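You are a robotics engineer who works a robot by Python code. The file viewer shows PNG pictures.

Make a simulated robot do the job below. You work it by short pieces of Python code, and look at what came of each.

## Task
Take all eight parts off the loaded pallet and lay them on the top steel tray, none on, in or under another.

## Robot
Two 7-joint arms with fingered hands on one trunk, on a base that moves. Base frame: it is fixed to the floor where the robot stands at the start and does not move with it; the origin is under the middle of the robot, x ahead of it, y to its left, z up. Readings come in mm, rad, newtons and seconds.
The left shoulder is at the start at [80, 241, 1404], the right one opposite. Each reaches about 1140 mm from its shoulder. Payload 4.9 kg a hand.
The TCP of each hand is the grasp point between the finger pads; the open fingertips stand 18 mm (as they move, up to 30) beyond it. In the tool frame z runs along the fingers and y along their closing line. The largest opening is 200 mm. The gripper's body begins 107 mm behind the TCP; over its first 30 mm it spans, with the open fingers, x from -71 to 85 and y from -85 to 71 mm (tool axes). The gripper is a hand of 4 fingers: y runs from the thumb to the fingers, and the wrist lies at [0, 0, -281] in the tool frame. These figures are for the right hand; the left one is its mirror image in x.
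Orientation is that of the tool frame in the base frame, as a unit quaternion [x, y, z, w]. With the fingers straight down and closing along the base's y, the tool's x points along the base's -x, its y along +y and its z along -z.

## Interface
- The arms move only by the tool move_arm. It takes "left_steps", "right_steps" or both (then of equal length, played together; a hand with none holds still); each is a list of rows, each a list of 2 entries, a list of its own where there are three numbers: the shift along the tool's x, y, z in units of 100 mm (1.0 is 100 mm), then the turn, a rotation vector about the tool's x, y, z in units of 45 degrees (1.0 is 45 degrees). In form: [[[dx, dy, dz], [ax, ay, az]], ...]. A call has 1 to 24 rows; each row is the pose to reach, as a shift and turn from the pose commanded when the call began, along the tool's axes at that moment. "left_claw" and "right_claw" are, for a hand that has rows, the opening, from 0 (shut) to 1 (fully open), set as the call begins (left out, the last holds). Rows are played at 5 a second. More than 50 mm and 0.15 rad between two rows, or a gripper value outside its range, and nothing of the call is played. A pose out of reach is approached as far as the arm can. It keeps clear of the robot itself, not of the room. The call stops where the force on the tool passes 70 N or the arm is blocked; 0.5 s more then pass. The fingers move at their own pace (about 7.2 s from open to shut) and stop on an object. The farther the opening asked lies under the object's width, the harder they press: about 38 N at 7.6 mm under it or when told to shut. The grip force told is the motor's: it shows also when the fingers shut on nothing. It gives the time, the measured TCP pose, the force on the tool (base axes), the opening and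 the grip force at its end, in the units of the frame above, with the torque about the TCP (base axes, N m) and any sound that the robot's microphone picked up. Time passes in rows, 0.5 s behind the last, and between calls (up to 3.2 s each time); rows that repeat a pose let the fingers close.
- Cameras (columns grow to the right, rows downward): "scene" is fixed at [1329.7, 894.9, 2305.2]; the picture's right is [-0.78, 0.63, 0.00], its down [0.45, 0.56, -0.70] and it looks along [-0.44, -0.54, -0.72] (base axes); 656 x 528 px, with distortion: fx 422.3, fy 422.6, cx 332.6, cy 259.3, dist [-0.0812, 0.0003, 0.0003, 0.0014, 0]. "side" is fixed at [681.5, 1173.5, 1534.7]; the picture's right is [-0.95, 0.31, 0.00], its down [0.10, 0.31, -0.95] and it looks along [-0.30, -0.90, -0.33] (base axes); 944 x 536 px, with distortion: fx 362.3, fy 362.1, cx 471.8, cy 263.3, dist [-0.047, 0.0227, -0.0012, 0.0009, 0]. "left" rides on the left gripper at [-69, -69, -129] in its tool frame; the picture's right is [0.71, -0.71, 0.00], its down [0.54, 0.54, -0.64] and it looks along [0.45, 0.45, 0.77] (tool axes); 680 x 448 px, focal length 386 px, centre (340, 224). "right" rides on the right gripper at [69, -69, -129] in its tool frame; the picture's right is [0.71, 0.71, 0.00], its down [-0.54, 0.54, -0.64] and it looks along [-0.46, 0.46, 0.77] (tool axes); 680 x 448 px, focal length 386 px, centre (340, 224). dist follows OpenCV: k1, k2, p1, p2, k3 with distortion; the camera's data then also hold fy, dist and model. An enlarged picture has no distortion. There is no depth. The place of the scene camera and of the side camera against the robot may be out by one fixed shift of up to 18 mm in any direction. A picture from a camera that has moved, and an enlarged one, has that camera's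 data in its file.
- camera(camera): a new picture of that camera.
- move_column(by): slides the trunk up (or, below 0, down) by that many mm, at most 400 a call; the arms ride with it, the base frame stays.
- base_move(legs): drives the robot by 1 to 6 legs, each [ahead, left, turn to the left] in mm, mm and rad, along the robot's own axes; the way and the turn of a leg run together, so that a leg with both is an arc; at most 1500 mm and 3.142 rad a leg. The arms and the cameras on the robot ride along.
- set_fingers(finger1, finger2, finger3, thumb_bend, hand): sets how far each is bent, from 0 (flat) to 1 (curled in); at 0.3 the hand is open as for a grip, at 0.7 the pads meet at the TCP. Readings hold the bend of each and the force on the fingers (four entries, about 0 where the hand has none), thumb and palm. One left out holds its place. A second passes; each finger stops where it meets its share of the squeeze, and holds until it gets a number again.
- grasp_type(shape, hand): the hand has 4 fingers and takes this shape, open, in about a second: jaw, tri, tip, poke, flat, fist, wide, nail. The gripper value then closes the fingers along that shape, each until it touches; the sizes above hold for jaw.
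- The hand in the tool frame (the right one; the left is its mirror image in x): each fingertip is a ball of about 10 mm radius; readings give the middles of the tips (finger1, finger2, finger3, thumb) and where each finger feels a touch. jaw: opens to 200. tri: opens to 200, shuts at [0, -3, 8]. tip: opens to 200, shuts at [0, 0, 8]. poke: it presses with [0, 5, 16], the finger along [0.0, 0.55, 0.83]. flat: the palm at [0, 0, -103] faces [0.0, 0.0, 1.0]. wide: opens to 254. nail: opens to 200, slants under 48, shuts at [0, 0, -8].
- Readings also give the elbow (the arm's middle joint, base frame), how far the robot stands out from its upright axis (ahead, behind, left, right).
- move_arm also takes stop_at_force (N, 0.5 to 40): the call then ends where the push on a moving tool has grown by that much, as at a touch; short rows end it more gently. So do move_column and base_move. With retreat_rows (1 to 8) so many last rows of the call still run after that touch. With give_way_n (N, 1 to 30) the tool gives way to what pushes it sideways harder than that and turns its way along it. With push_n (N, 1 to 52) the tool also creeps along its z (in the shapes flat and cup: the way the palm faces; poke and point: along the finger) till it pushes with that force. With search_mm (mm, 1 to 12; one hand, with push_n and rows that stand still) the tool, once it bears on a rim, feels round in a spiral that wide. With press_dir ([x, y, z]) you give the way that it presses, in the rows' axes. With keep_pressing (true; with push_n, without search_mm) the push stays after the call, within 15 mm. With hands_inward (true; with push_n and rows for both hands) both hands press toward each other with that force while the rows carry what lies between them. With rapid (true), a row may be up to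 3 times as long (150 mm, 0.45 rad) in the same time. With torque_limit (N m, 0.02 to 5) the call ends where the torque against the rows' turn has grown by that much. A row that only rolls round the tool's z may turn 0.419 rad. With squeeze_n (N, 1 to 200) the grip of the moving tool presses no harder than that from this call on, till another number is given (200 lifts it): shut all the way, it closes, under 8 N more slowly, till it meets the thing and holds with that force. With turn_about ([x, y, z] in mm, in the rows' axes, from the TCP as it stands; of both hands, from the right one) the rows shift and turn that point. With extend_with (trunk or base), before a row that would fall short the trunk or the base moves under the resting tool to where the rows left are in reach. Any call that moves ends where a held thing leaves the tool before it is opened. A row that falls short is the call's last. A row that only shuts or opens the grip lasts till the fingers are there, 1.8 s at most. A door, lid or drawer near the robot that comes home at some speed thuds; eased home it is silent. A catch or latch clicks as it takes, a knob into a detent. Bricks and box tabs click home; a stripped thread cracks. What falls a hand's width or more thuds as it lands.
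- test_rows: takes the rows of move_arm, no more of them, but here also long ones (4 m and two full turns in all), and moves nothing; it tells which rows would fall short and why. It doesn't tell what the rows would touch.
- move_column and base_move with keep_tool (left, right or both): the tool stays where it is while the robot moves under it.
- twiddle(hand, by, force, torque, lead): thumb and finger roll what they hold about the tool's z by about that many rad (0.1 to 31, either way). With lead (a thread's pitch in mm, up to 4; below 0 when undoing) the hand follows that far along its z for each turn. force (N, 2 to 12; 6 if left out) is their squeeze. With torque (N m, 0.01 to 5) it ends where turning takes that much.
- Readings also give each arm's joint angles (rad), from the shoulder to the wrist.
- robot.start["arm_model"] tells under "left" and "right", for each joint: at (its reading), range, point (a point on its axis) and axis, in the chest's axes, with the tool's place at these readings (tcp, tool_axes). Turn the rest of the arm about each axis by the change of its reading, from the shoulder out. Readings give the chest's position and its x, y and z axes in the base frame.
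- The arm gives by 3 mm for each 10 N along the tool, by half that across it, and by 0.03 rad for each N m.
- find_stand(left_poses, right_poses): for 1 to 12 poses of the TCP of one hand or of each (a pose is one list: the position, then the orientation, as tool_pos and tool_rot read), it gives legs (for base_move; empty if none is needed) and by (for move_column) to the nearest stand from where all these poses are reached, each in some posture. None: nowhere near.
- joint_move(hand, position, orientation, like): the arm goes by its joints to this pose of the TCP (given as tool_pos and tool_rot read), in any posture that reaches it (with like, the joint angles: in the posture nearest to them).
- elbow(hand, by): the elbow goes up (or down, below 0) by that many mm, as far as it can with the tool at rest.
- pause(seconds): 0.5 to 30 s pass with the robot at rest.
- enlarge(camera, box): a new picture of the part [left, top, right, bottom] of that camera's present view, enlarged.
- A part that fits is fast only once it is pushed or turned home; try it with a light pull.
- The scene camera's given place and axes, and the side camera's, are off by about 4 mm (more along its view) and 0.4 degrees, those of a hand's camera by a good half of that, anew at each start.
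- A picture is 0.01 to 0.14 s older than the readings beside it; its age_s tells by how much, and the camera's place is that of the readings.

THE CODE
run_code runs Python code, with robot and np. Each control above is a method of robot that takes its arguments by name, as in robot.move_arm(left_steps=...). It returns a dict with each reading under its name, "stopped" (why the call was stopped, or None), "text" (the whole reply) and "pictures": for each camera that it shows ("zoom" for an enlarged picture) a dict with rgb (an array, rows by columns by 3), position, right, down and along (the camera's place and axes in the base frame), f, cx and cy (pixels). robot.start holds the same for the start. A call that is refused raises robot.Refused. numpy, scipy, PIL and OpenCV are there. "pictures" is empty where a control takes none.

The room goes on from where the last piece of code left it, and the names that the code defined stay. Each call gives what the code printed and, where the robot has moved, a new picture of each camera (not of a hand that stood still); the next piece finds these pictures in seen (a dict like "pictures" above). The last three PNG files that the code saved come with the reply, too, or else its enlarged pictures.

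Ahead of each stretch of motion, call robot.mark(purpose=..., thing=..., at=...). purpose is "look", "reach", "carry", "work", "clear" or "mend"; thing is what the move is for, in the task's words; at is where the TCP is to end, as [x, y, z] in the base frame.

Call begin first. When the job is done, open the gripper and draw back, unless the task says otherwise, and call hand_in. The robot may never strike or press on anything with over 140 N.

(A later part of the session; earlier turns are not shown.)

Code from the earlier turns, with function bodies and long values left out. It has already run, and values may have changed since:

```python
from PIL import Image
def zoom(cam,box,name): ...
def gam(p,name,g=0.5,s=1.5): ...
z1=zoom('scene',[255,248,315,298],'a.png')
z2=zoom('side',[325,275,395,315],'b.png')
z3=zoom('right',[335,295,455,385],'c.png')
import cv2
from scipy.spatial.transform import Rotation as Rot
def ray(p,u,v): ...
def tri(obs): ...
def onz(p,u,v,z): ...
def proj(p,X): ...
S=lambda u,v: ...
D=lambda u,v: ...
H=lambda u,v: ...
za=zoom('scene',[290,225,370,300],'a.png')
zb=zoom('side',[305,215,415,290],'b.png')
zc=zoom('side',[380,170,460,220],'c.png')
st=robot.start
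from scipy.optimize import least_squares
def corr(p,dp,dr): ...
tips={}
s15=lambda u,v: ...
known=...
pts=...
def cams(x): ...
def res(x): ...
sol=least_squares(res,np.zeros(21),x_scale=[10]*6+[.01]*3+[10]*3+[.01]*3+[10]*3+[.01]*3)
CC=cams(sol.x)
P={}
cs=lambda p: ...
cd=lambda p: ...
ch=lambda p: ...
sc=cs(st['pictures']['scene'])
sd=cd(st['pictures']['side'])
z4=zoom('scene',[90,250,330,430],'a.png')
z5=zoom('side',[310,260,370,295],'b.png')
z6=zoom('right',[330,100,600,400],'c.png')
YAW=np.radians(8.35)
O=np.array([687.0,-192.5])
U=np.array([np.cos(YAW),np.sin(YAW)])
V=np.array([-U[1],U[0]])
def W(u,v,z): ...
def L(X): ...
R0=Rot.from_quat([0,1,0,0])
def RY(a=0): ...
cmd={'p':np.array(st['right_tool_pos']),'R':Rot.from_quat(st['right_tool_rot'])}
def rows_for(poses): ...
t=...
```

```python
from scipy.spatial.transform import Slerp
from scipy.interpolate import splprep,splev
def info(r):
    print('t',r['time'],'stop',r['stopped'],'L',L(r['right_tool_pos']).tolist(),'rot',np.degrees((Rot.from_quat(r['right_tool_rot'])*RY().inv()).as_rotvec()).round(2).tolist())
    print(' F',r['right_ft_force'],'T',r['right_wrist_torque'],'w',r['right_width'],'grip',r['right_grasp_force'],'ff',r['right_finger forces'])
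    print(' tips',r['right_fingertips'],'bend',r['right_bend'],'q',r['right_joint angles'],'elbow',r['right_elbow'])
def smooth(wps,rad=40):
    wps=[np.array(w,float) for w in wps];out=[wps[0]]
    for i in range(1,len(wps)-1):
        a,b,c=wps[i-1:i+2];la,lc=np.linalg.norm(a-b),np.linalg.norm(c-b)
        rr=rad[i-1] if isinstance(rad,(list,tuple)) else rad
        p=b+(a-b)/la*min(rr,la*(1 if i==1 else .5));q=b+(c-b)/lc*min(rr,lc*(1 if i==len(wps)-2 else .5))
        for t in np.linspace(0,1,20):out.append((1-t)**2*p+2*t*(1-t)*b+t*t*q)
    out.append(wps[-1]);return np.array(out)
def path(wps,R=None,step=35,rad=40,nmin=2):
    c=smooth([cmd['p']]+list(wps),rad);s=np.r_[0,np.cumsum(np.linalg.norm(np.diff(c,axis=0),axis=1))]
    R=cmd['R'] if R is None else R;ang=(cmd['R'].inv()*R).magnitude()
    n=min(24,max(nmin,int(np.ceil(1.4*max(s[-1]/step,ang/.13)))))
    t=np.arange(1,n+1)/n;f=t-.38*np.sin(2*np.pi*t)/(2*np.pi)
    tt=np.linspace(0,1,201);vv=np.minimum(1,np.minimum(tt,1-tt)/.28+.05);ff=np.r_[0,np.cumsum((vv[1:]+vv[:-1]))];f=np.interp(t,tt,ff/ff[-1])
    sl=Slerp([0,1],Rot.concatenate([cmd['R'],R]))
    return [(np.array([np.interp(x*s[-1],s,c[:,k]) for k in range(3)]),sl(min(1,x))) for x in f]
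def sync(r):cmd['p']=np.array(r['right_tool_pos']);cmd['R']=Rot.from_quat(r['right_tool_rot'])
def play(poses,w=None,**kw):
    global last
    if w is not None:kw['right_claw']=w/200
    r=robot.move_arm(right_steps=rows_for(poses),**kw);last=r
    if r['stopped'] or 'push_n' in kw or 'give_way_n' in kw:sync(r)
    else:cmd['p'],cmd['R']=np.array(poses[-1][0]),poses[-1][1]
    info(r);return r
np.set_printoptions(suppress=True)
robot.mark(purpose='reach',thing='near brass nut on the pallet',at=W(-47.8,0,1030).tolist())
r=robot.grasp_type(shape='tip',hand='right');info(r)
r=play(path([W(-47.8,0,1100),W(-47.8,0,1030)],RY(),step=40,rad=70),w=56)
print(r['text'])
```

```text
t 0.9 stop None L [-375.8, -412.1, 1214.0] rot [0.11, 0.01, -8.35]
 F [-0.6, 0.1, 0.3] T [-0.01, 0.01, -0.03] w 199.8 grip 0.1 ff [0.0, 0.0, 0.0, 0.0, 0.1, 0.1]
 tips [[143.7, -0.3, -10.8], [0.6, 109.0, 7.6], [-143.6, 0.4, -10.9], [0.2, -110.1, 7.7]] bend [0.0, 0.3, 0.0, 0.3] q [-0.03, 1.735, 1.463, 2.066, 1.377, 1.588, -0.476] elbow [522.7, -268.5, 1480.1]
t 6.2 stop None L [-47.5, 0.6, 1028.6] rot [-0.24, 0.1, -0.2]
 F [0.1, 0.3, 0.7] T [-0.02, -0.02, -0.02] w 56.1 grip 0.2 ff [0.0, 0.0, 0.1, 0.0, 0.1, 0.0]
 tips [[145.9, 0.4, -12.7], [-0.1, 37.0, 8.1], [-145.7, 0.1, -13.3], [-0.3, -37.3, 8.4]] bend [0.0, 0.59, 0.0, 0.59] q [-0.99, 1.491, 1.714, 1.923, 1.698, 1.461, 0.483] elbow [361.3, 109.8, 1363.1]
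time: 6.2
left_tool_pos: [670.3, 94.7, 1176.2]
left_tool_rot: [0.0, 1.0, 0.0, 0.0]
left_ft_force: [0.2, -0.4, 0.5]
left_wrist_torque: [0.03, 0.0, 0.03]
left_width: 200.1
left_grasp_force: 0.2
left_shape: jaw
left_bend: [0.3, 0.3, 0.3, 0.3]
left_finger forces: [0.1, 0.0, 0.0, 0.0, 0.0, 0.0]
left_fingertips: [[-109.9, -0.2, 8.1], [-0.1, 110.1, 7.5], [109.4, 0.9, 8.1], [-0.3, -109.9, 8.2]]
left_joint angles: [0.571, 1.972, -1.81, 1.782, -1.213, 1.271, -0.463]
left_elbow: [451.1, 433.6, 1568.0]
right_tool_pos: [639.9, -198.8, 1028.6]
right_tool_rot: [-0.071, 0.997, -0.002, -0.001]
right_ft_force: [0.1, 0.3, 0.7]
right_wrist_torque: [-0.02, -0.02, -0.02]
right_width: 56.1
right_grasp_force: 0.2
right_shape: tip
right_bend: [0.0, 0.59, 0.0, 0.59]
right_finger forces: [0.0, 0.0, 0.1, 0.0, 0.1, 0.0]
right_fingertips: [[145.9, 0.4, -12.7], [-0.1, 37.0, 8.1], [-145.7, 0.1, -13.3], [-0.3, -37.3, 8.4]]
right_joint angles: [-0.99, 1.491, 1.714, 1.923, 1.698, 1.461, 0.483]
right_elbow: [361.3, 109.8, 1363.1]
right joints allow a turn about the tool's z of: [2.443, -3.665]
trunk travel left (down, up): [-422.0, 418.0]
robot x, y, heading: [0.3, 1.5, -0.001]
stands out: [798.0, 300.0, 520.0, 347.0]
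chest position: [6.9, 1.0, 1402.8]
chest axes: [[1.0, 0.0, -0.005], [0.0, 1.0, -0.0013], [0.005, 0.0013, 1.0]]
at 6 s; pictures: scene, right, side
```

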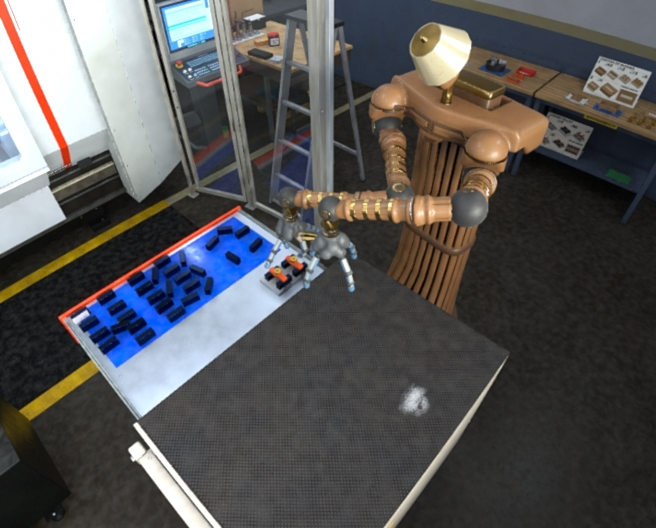

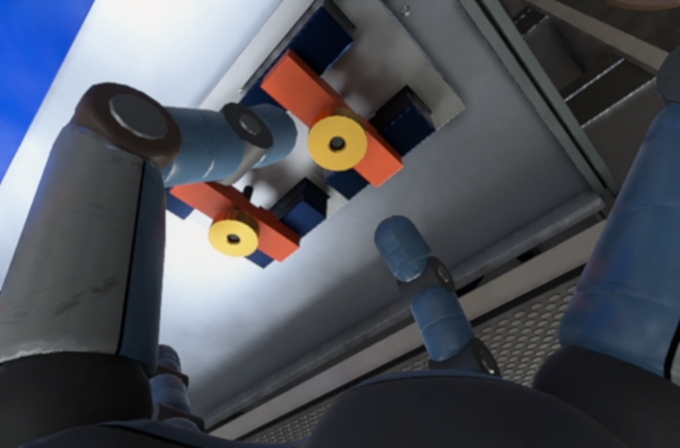

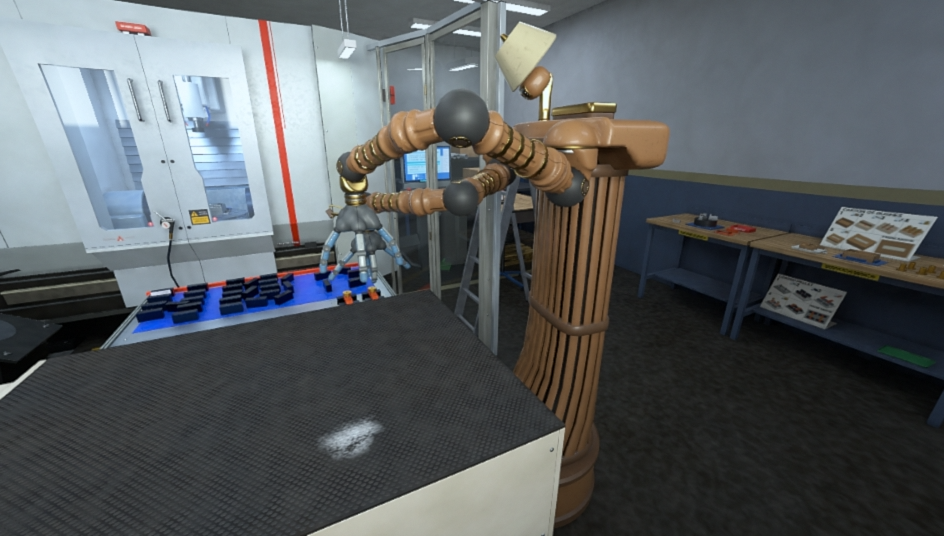

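```python
h1=zoom('right',[200,30,440,280],'a.png');gam(h1,'a.png',g=.7,s=2)
h2=zoom('right',[295,110,385,175],'b.png');gam(h2,'b.png',g=.7,s=1.5)
Rs=Rot.from_quat(st['right_tool_rot'])
def chh(p,r):
    Rr=Rot.from_quat(r['right_tool_rot'])*Rs.inv()
    return corr(p,Rr.apply(CC['h'][0]),Rr.apply(CC['h'][1]))
r1=last
for n in ['nutA','nutB','sA-y+x','sA-y-x','sA+y+x','sA+y-x','sB+y+x','b2+y-x']:
    print(n,((proj(h1,P[n])+.5)*2-.5).round(0),((proj(chh(h1,r1),P[n])+.5)*2-.5).round(0))
print((proj(h2,P['nutA'])+.5)*1.5-.5,(proj(chh(h2,r1),P['nutA'])+.5)*1.5-.5,h1['f'],h2['f'])
z7=zoom('side',[335,260,405,305],'c.png')
def tipsW(r):return np.array(r['right_tool_pos'])+Rot.from_quat(r['right_tool_rot']).apply(np.array(r['right_fingertips']))
print(proj(cd(z7),tipsW(r1)))
```

```text
nutA [744. 415.] [741. 405.]
nutB [363. 755.] [362. 744.]
sA-y+x [472. 205.] [469. 195.]
sA-y-x [568.  95.] [564.  85.]
sA+y+x [889. 572.] [885. 562.]
sA+y-x [984. 495.] [980. 485.]
sB+y+x [539. 840.] [537. 830.]
b2+y-x [1102.  365.] [1098.  355.]
[487.9618282  369.98559563] [477.05455435 338.75951995] 692.2 2662.5
[[918.0524263   82.57384481]
 [511.88291181 246.87488667]
 [  6.47847298 220.88425169]
 [463.55487019 173.53515326]]
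at 6 s; pictures: a.png, b.png, c.png
```

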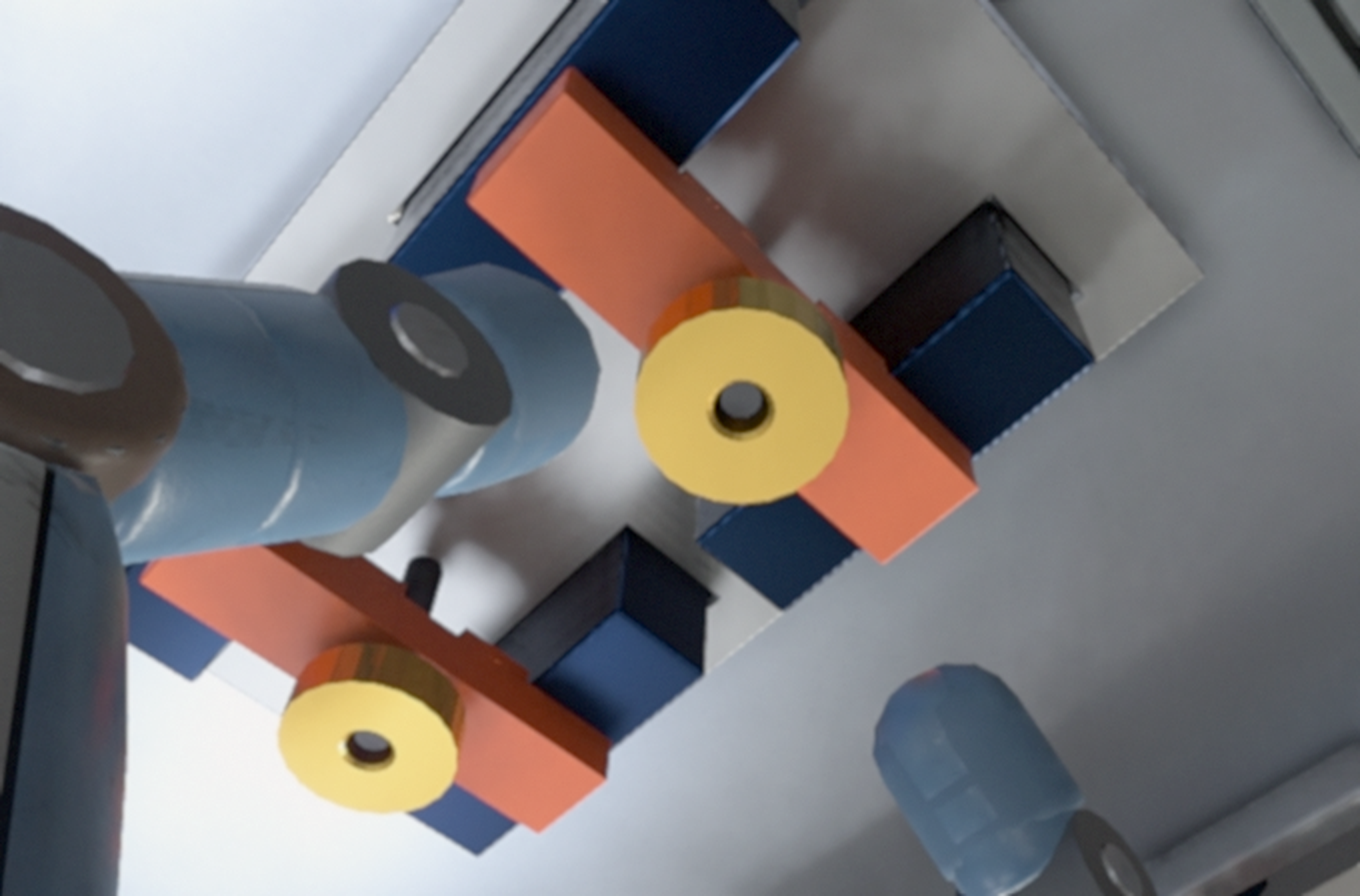

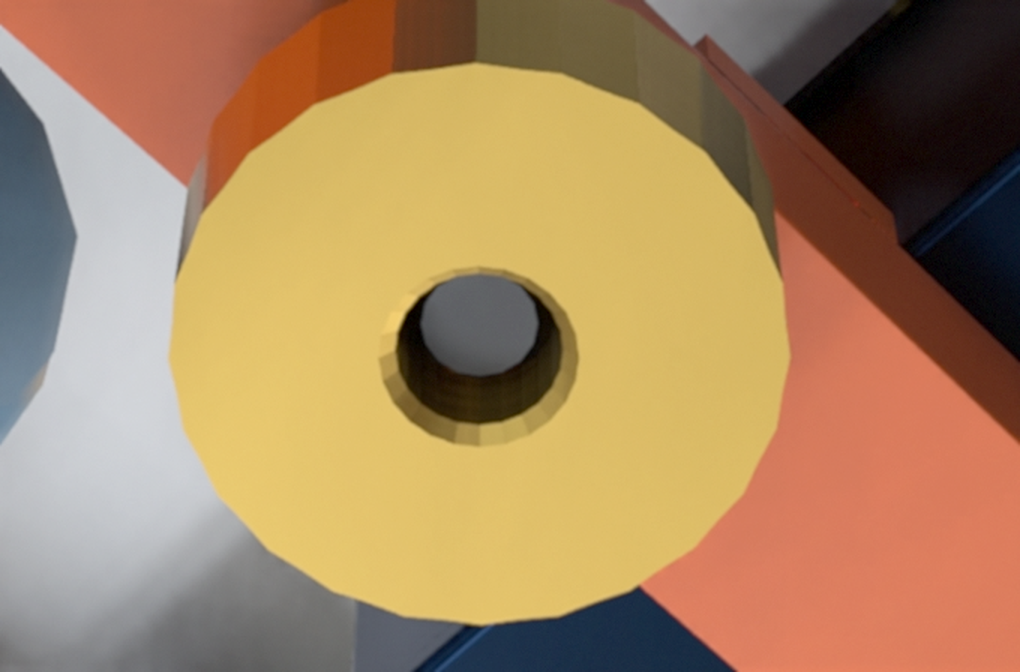

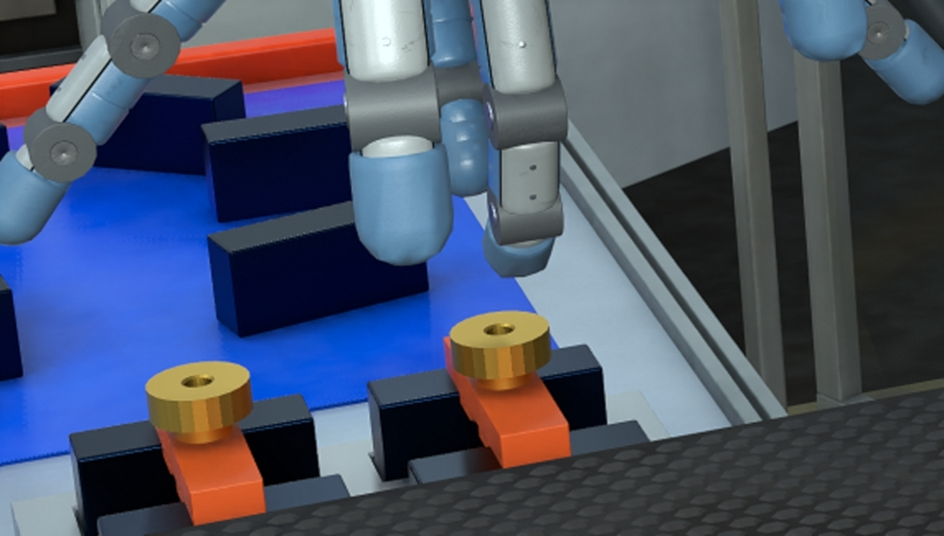

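```python
s2=lambda u,v:((u+.5)/2-.5,(v+.5)/2-.5)
for n,uv in {'nutA':(742,410),'nutB':(369,750),'sA-y+x':(468,203),'sA-y-x':(568,92),'sA+y+x':(884,564),'sA+y-x':(978,489),'sB+y+x':(540,832),'sB+y-x':(606,778),'sB-y+x':(140,581),'b2+y-x':(1094,360),'b2-y-x':(1007,267),'b4-y-x':(619,609),'b1+y-x':(800,37)}.items():
    pts[n].append(('g',h1)+s2(*uv))
pts['pal+y-x']=[('g',h1)+s2(1202,276),('h',)+H(982,218)]
known+= [('d',z7,518,247,tipsW(r1)[1]),('d',z7,466,170,tipsW(r1)[3]),('d',z7,920,78,tipsW(r1)[0]),('d',z7,13,217,tipsW(r1)[2])]
Rr1=Rot.from_quat(r1['right_tool_rot'])*Rs.inv()
def cams(x):
    return {'s':(x[0:3]+x[3:6],x[6:9]),'d':(x[0:3]+x[9:12],x[12:15]),'h':(x[15:18],x[18:21]),'g':(Rr1.apply(x[15:18]),Rr1.apply(x[18:21]))}
sol=least_squares(res,sol.x,x_scale=[10]*6+[.01]*3+[10]*3+[.01]*3+[10]*3+[.01]*3)
CC=cams(sol.x);print(sol.cost,{k:(v[0].round(1),np.degrees(v[1]).round(2)) for k,v in CC.items()})
for n,ob in pts.items():
    P[n],e=tri([(corr(p,*CC[c]),u,v) for c,p,u,v in ob]);print(n,L(P[n]),e)
print('mat corner',L(tri([(cs(z1),*s15(432,28)),(ch(z6),*s15(326,392))])[0]))
```

```text
44.956984829051 {'s': (array([-3.7, -2.9, -6.9]), array([ 0.26, -0.06, -0.49])), 'd': (array([-0.9, -9. , -9.1]), array([-0.15,  0.06,  0.02])), 'h': (array([-0.8, -0.8,  2.3]), array([ 0.06, -0.13, -0.06])), 'g': (array([-0.6, -0.9,  2.3]), array([ 0.08, -0.12, -0.06]))}
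nutA [-47.   -0.1 977. ] [0.5, 0.0, 0.4, 0.2]
nutB [ 48.8  -0.2 977.2] [0.3, 0.1, 0.3]
sA-y+x [-36.1 -45.3 958.6] [0.4, 0.2, 0.1, 0.4]
sA+y+x [-36.3  45.5 959.3] [0.2, 0.3, 0.1, 0.1]
sA+y-x [-57.6  45.7 958.5] [0.5, 0.6, 0.3, 0.0]
sA-y-x [-57.9 -45.3 958.7] [0.1, 0.2, 0.3]
sB-y+x [ 59.8 -45.6 959.2] [0.4, 0.3, 0.2]
sB-y-x [ 38.4 -45.6 959.2] [0.0, 0.0]
sB+y+x [ 59.4  45.5 958.8] [0.3, 0.4, 0.1]
sB+y-x [ 38.   45.3 958. ] [0.8, 0.9, 0.4]
b1-y+x [ -9.9 -47.1 946.9] [0.2, 0.2, 0.1]
b1-y-x [-84.  -47.2 946.7] [0.3, 0.4, 0.2]
b1+y+x [ -9.8 -24.1 947.3] [0.1, 0.3, 0.2]
b1+y-x [-84.2 -24.9 947. ] [0.2, 0.3, 0.1]
b2-y+x [ -9.6  25.  947.2] [0.1, 0.1]
b2-y-x [-83.7  23.9 946.5] [0.3, 0.2, 0.1, 0.4]
b2+y-x [-83.8  47.  946.3] [0.2, 0.3, 0.1]
b3-y+x [ 85.5 -47.3 947.1] [0.2, 0.3, 0.1]
b3-y-x [ 11.7 -47.3 946.8] [0.4, 0.3, 0.1]
b3+y+x [ 86.  -24.7 947.2] [0.5, 0.9, 0.6]
b3+y-x [ 11.4 -25.5 947.1] [0.1, 0.1]
b4-y+x [ 86.4  24.9 947.5] [0.1, 0.1]
b4-y-x [ 12.2  24.1 946.4] [0.1, 0.4, 0.8, 0.5]
pal-y+x [105.  -61.9 920.5] [0.1, 0.1, 0.0]
palb-y+x [105.1 -62.  903.2] [0.1, 0.1]
pal-y-x [-104.5  -61.6  920.1] [0.4, 0.4]
pal+y-x [-103.1   62.   919. ] [0.2, 0.2]
mat corner [ -94.9 -140.4  901. ]
at 6 s; pictures: none, as the robot has not moved
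```

```python
def off():return np.array(last['right_tool_pos'])-cmd['p']
tgt=W(-47.0,-0.1,980.0)
robot.mark(purpose='reach',thing='near brass nut on the pallet',at=tgt.tolist())
r=play(path([tgt-off()],step=14),w=42)
h=zoom('right',[220,120,460,290],'a.png');gam(h,'a.png',g=.7,s=1.5)
z=zoom('side',[350,275,395,305],'b.png')
```

```text
t 7.7 stop None L [-47.5, 0.4, 981.1] rot [-0.24, 0.1, -0.2]
 F [-0.4, 0.8, -0.2] T [0.03, 0.02, -0.01] w 41.7 grip 0.0 ff [0.1, 0.1, 0.0, 0.1, 0.1, 0.0]
 tips [[145.9, 0.4, -12.7], [0.5, 31.6, 8.6], [-145.7, 0.1, -13.3], [0.3, -30.8, 8.2]] bend [0.0, 0.62, 0.0, 0.62] q [-0.979, 1.44, 1.782, 1.887, 1.765, 1.408, 0.492] elbow [362.4, 101.4, 1335.3]
at 8 s; pictures: scene, right, side, a.png, b.png
```

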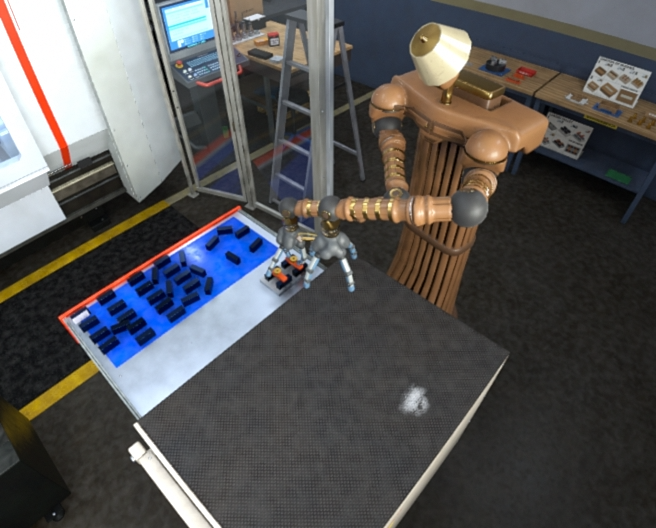

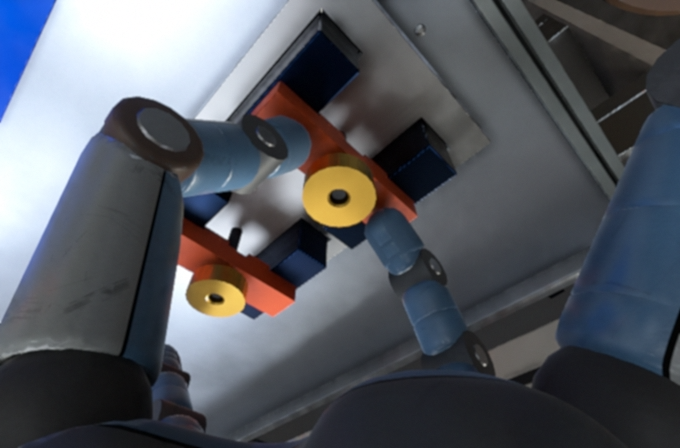

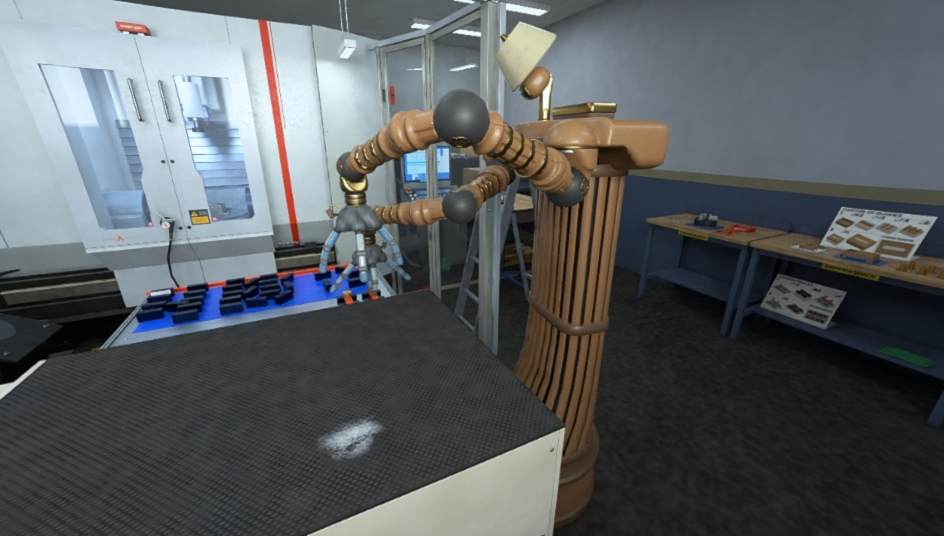

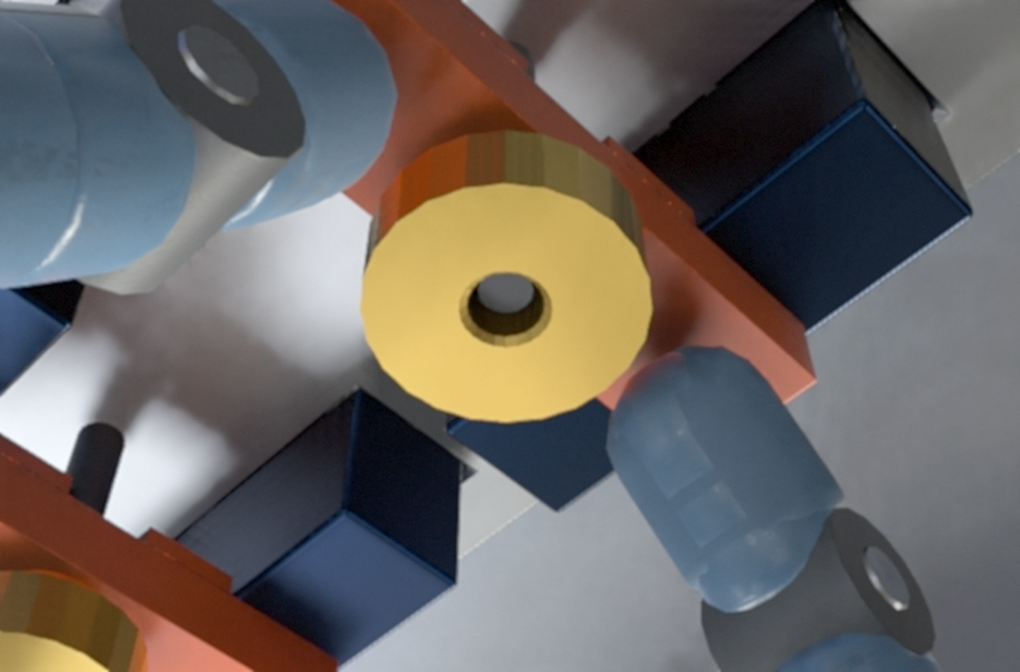

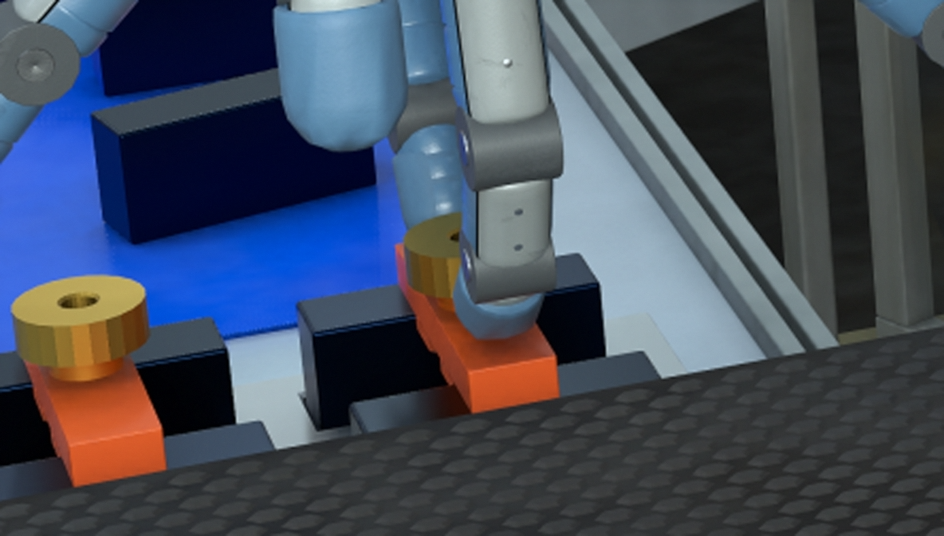

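```python
robot.mark(purpose='work',thing='near brass nut on the pallet',at=W(-47,0,995).tolist())
r=robot.twiddle(hand='right',by=-9.4,force=8,lead=-1.25);last=r;sync(r);info(r)
def extra(r):print([l for l in r['text'].split('\n') if not l.startswith(('left_','right_','chest','stands','trunk','robot x','time'))])
extra(r)
h=zoom('right',[220,120,460,290],'a.png');gam(h,'a.png',g=.7,s=1.5)
z=zoom('side',[350,275,395,305],'b.png')
z=zoom('scene',[265,245,310,285],'c.png')
```

```text
t 45.8 stop None L [-45.5, -0.3, 982.5] rot [0.22, 0.71, 118.57]
 F [-0.1, 0.7, 0.3] T [0.0, -0.04, 0.03] w 36.0 grip 0.0 ff [0.1, 0.0, 0.1, 0.0, 0.0, 0.1]
 tips [[143.9, 0.3, -11.3], [-0.4, 28.0, 8.0], [-143.2, 0.3, -11.0], [-0.5, -27.8, 8.1]] bend [0.0, 0.63, 0.0, 0.63] q [-0.972, 1.454, 1.787, 1.878, 1.745, 1.398, -1.576] elbow [363.6, 102.9, 1341.2]
['fingers rolled: -9.39', 'strokes: 4']
at 46 s; pictures: scene, right, side, a.png, b.png, c.png
```

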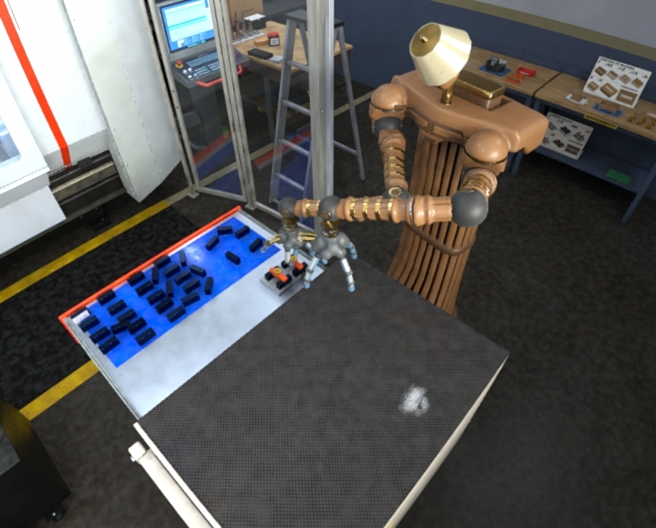

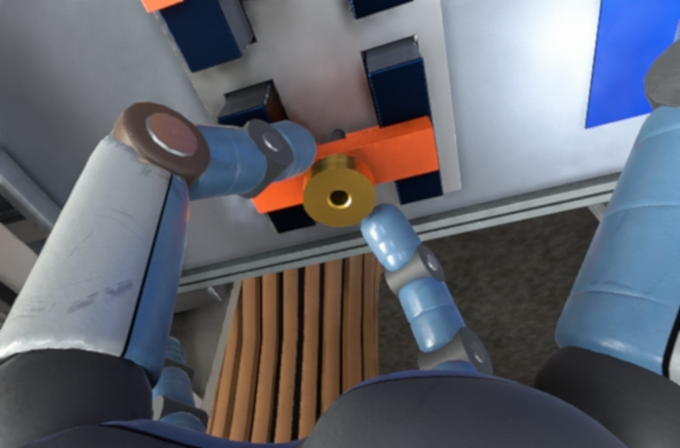

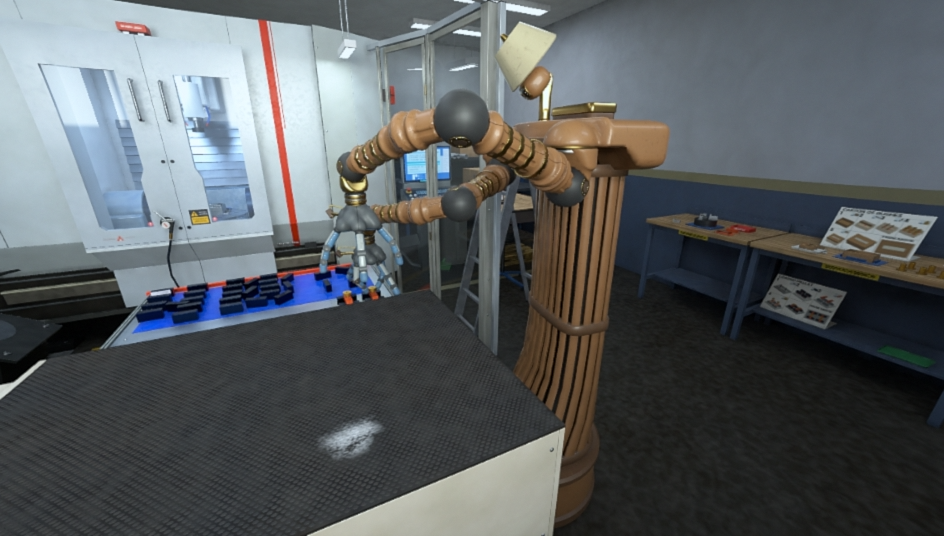

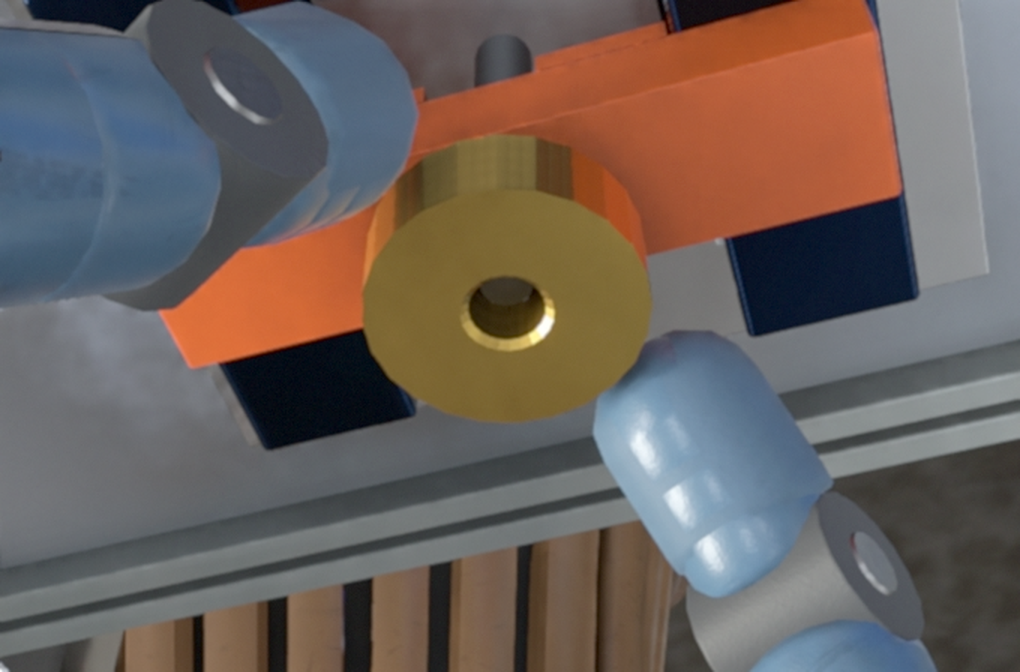

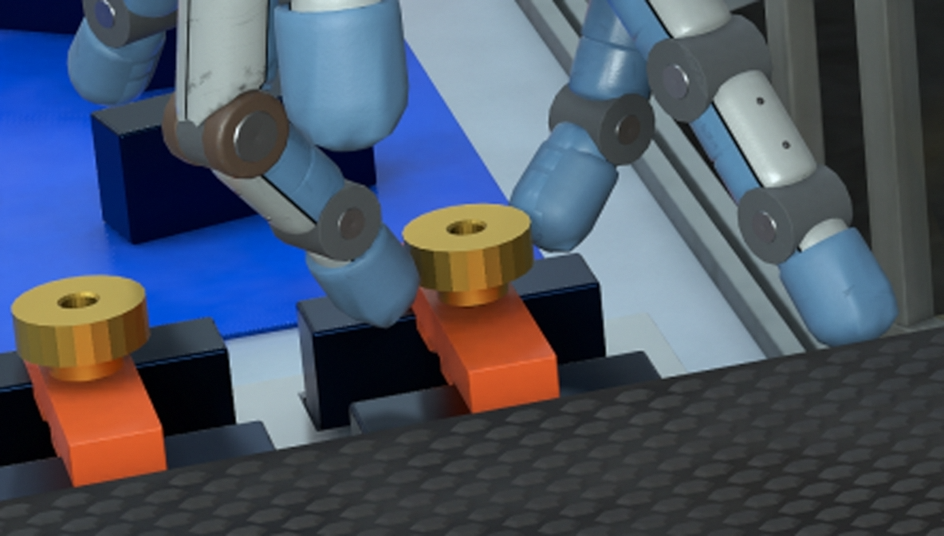

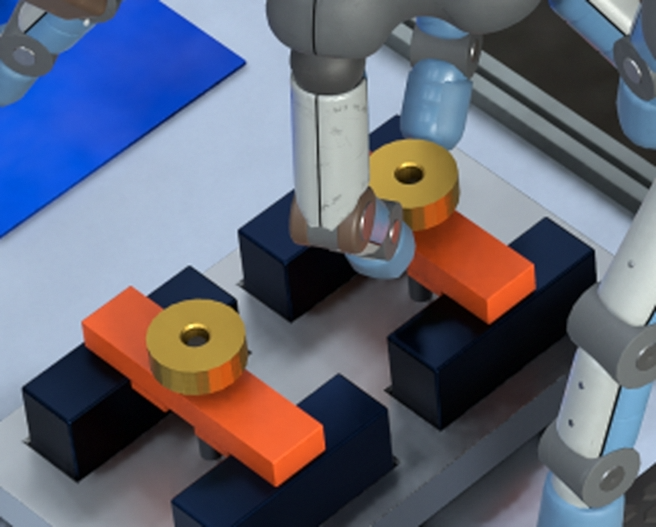

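```python
r2=last
zs=zoom('side',[360,284,385,300],'a.png')
zt=zoom('scene',[280,252,305,272],'b.png')
print('nut A start in side',proj(cd(zs),P['nutA']),proj(cd(zs),P['nutA']+[0,0,10]),'scene',proj(cs(zt),P['nutA']),proj(cs(zt),P['nutA']+[0,0,10]))
for zz in (978.5,979.3,980):print(zz,L(onz(chh(h,r2),*s15(507,314),zz)))
for zz in (995,999,1003):
    print(zz,[L(onz(cs(z1),*s15(*uv),zz))[:2] for uv in [(575,789),(984,462)]],[L(onz(cd(z2),*uv,zz))[:2] for uv in [(0,444),(944,272)]])
```

```text
nut A start in side [467.10342854 203.36436911] [463.62386052 167.30197428] scene [343.91910897 213.50087246] [341.85473988 191.20875621]
978.5 [-46.9   1.2 978.5]
979.3 [-46.3   1.  979.3]
980 [-45.8   0.9 980. ]
995 [array([125.2, 158.5]), array([-21.8, 159. ])] [array([141.6, 150.7]), array([-98.5, 152.9])]
999 [array([127.3, 161. ]), array([-19.3, 161.5])] [array([141.9, 159.8]), array([-96.3, 161.9])]
1003 [array([129.3, 163.6]), array([-16.9, 164. ])] [array([142.3, 168.7]), array([-94.2, 170.9])]
at 46 s; pictures: a.png, b.png
```

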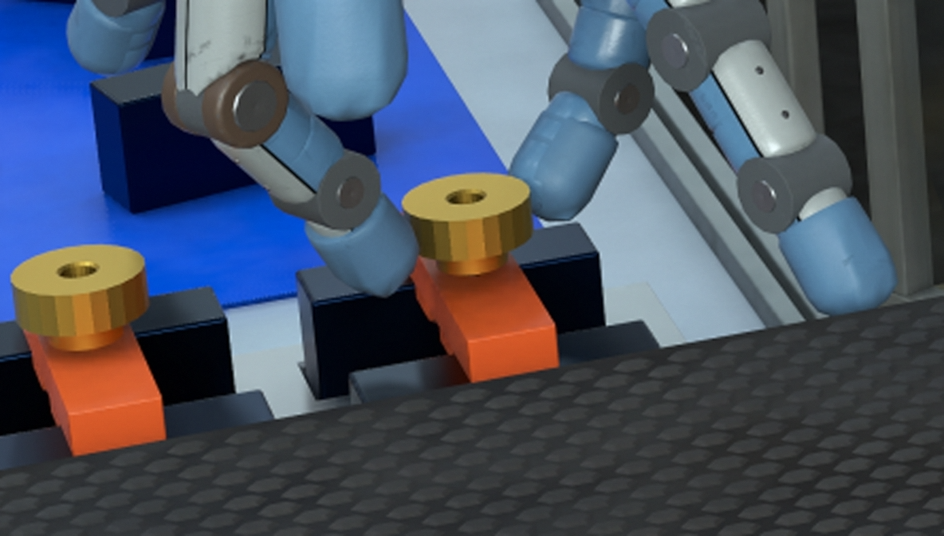

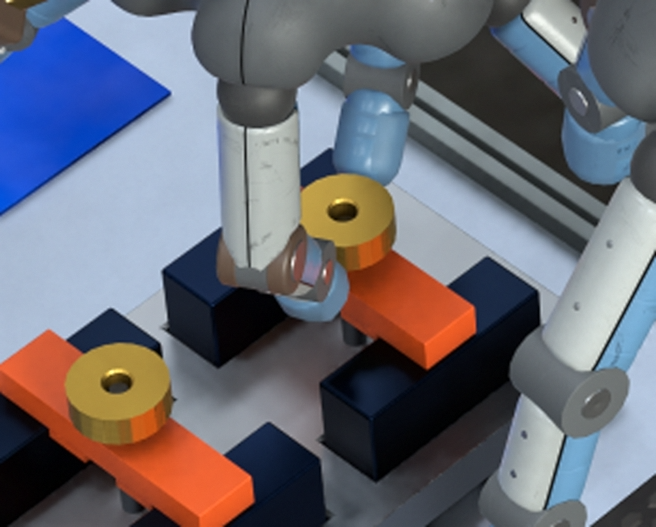

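```python
p=chh(r1['pictures']['right'],r1) if 'right' in r1['pictures'] else None
print(r1['pictures'].keys())
im=cv2.resize(((p['rgb']/255.)**.6*255).astype(np.uint8),None,fx=2,fy=2,interpolation=cv2.INTER_CUBIC)
for v,zz,col in [(161.4,999.3,(255,0,0)),(161.4,970,(0,255,0)),(161.4,902,(255,255,0))]:
    for u in range(-260,400,20):
        q=(proj(p,W(u,v,zz))+.5)*2-.5;cv2.circle(im,(int(round(q[0])),int(round(q[1]))),2,col,-1)
Image.fromarray(im).save('a.png')
```

```text
dict_keys([])
Traceback (most recent call last):
  File "code14", line 3, in <module>
    im=cv2.resize(((p['rgb']/255.)**.6*255).astype(np.uint8),None,fx=2,fy=2,interpolation=cv2.INTER_CUBIC)
                    ~^^^^^^^
TypeError: 'NoneType' object is not subscriptable
at 46 s; pictures: none, as the robot has not moved
```

```python
def over(p,name,s=2):
    im=cv2.resize(((p['rgb']/255.)**.6*255).astype(np.uint8),None,fx=s,fy=s,interpolation=cv2.INTER_CUBIC)
    for v,zz,col in [(161.4,999.3,(255,0,0)),(161.4,970,(0,255,0)),(161.4,902,(255,255,0))]:
        for u in range(-260,100,10):
            q=(proj(p,W(u,v,zz))+.5)*s-.5;cv2.circle(im,(int(round(q[0])),int(round(q[1]))),2,col,-1)
    Image.fromarray(im).save(name)
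over(ch(z6),'a.png')
hh=zoom('right',[60,240,340,448],'b.png');over(chh(hh,r2),'b.png')
```

```text
at 46 s; pictures: a.png, b.png
```

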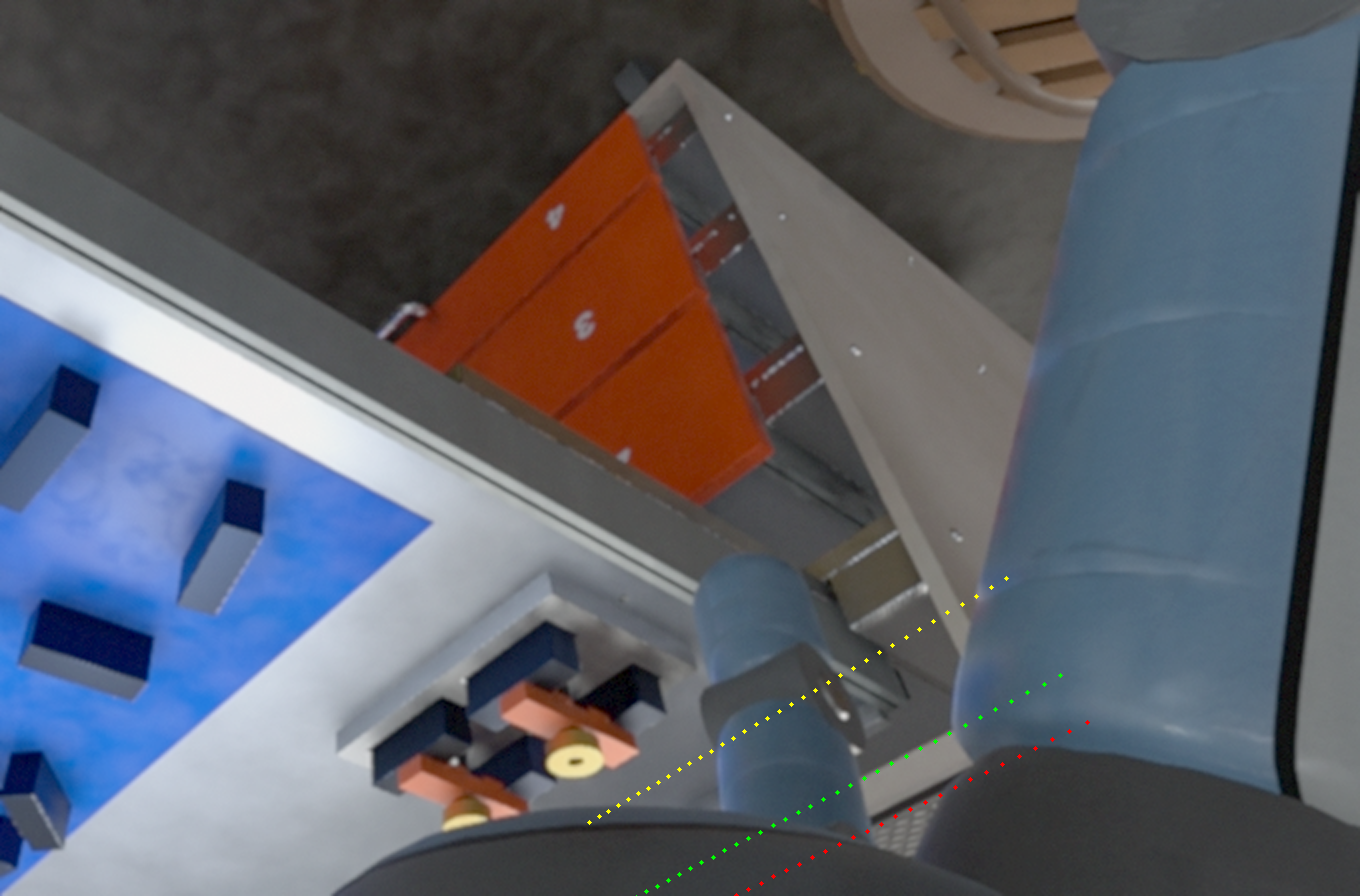

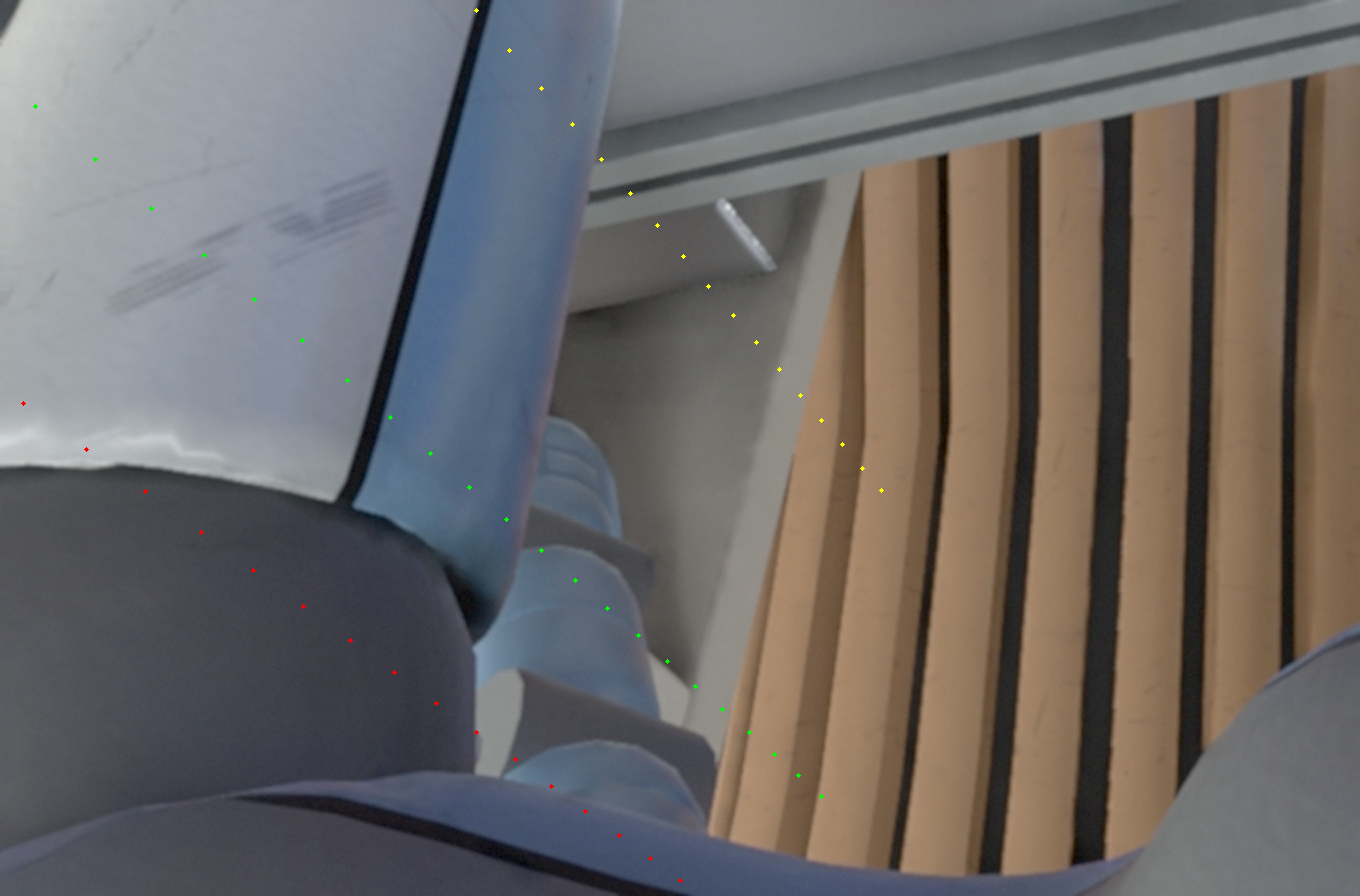

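```python
def yaw_now():
    a=np.degrees((cmd['R']*RY().inv()).as_rotvec()[2]);return a+360 if a<-150 else a
def roll(a1,p1):
    a0=yaw_now();tot=np.radians(abs(a1-a0))
    m=max(0,int(np.ceil((tot-.14-.3-.3-.14)/.41)))
    st_=np.array([.14,.3]+[.41]*m+[.3,.14]);f=np.cumsum(st_)/st_.sum()
    p0=cmd['p'].copy()
    return [(p0+(np.array(p1)-p0)*x,RY(a0+(a1-a0)*x)) for x in f]
def nut_in_hand():
    p=robot.enlarge(camera='right',box=[280,150,400,240])['pictures']['zoom'];return p
A0,A1=-132,188;PITCH=1.25
ax=[-46.8,0.3];nz=978.8   # nut top
robot.mark(purpose='work',thing='near brass nut on the pallet',at=W(*ax,995).tolist())
r=play(roll(A0,W(*ax,nz+3.0)))
h=nut_in_hand();gam(h,'a.png',g=.7,s=1);print(proj(chh(h,r),W(*ax,nz)))
```

```text
t 49.0 stop None L [-46.9, -0.3, 981.5] rot [0.3, -0.12, -132.4]
 F [-0.9, -0.2, -0.1] T [0.01, -0.01, -0.02] w 36.1 grip 0.1 ff [0.0, 0.0, 0.0, 0.1, 0.0, 0.0]
 tips [[146.0, 0.6, -13.1], [-0.4, 28.0, 8.0], [-145.9, 0.0, -12.3], [-0.5, -27.8, 8.1]] bend [0.0, 0.63, 0.0, 0.63] q [-0.925, 1.625, 1.934, 1.892, 1.644, 1.206, 2.763] elbow [379.4, 92.9, 1412.5]
[343.046467   243.31589876]
at 49 s; pictures: scene, right, side, a.png
```

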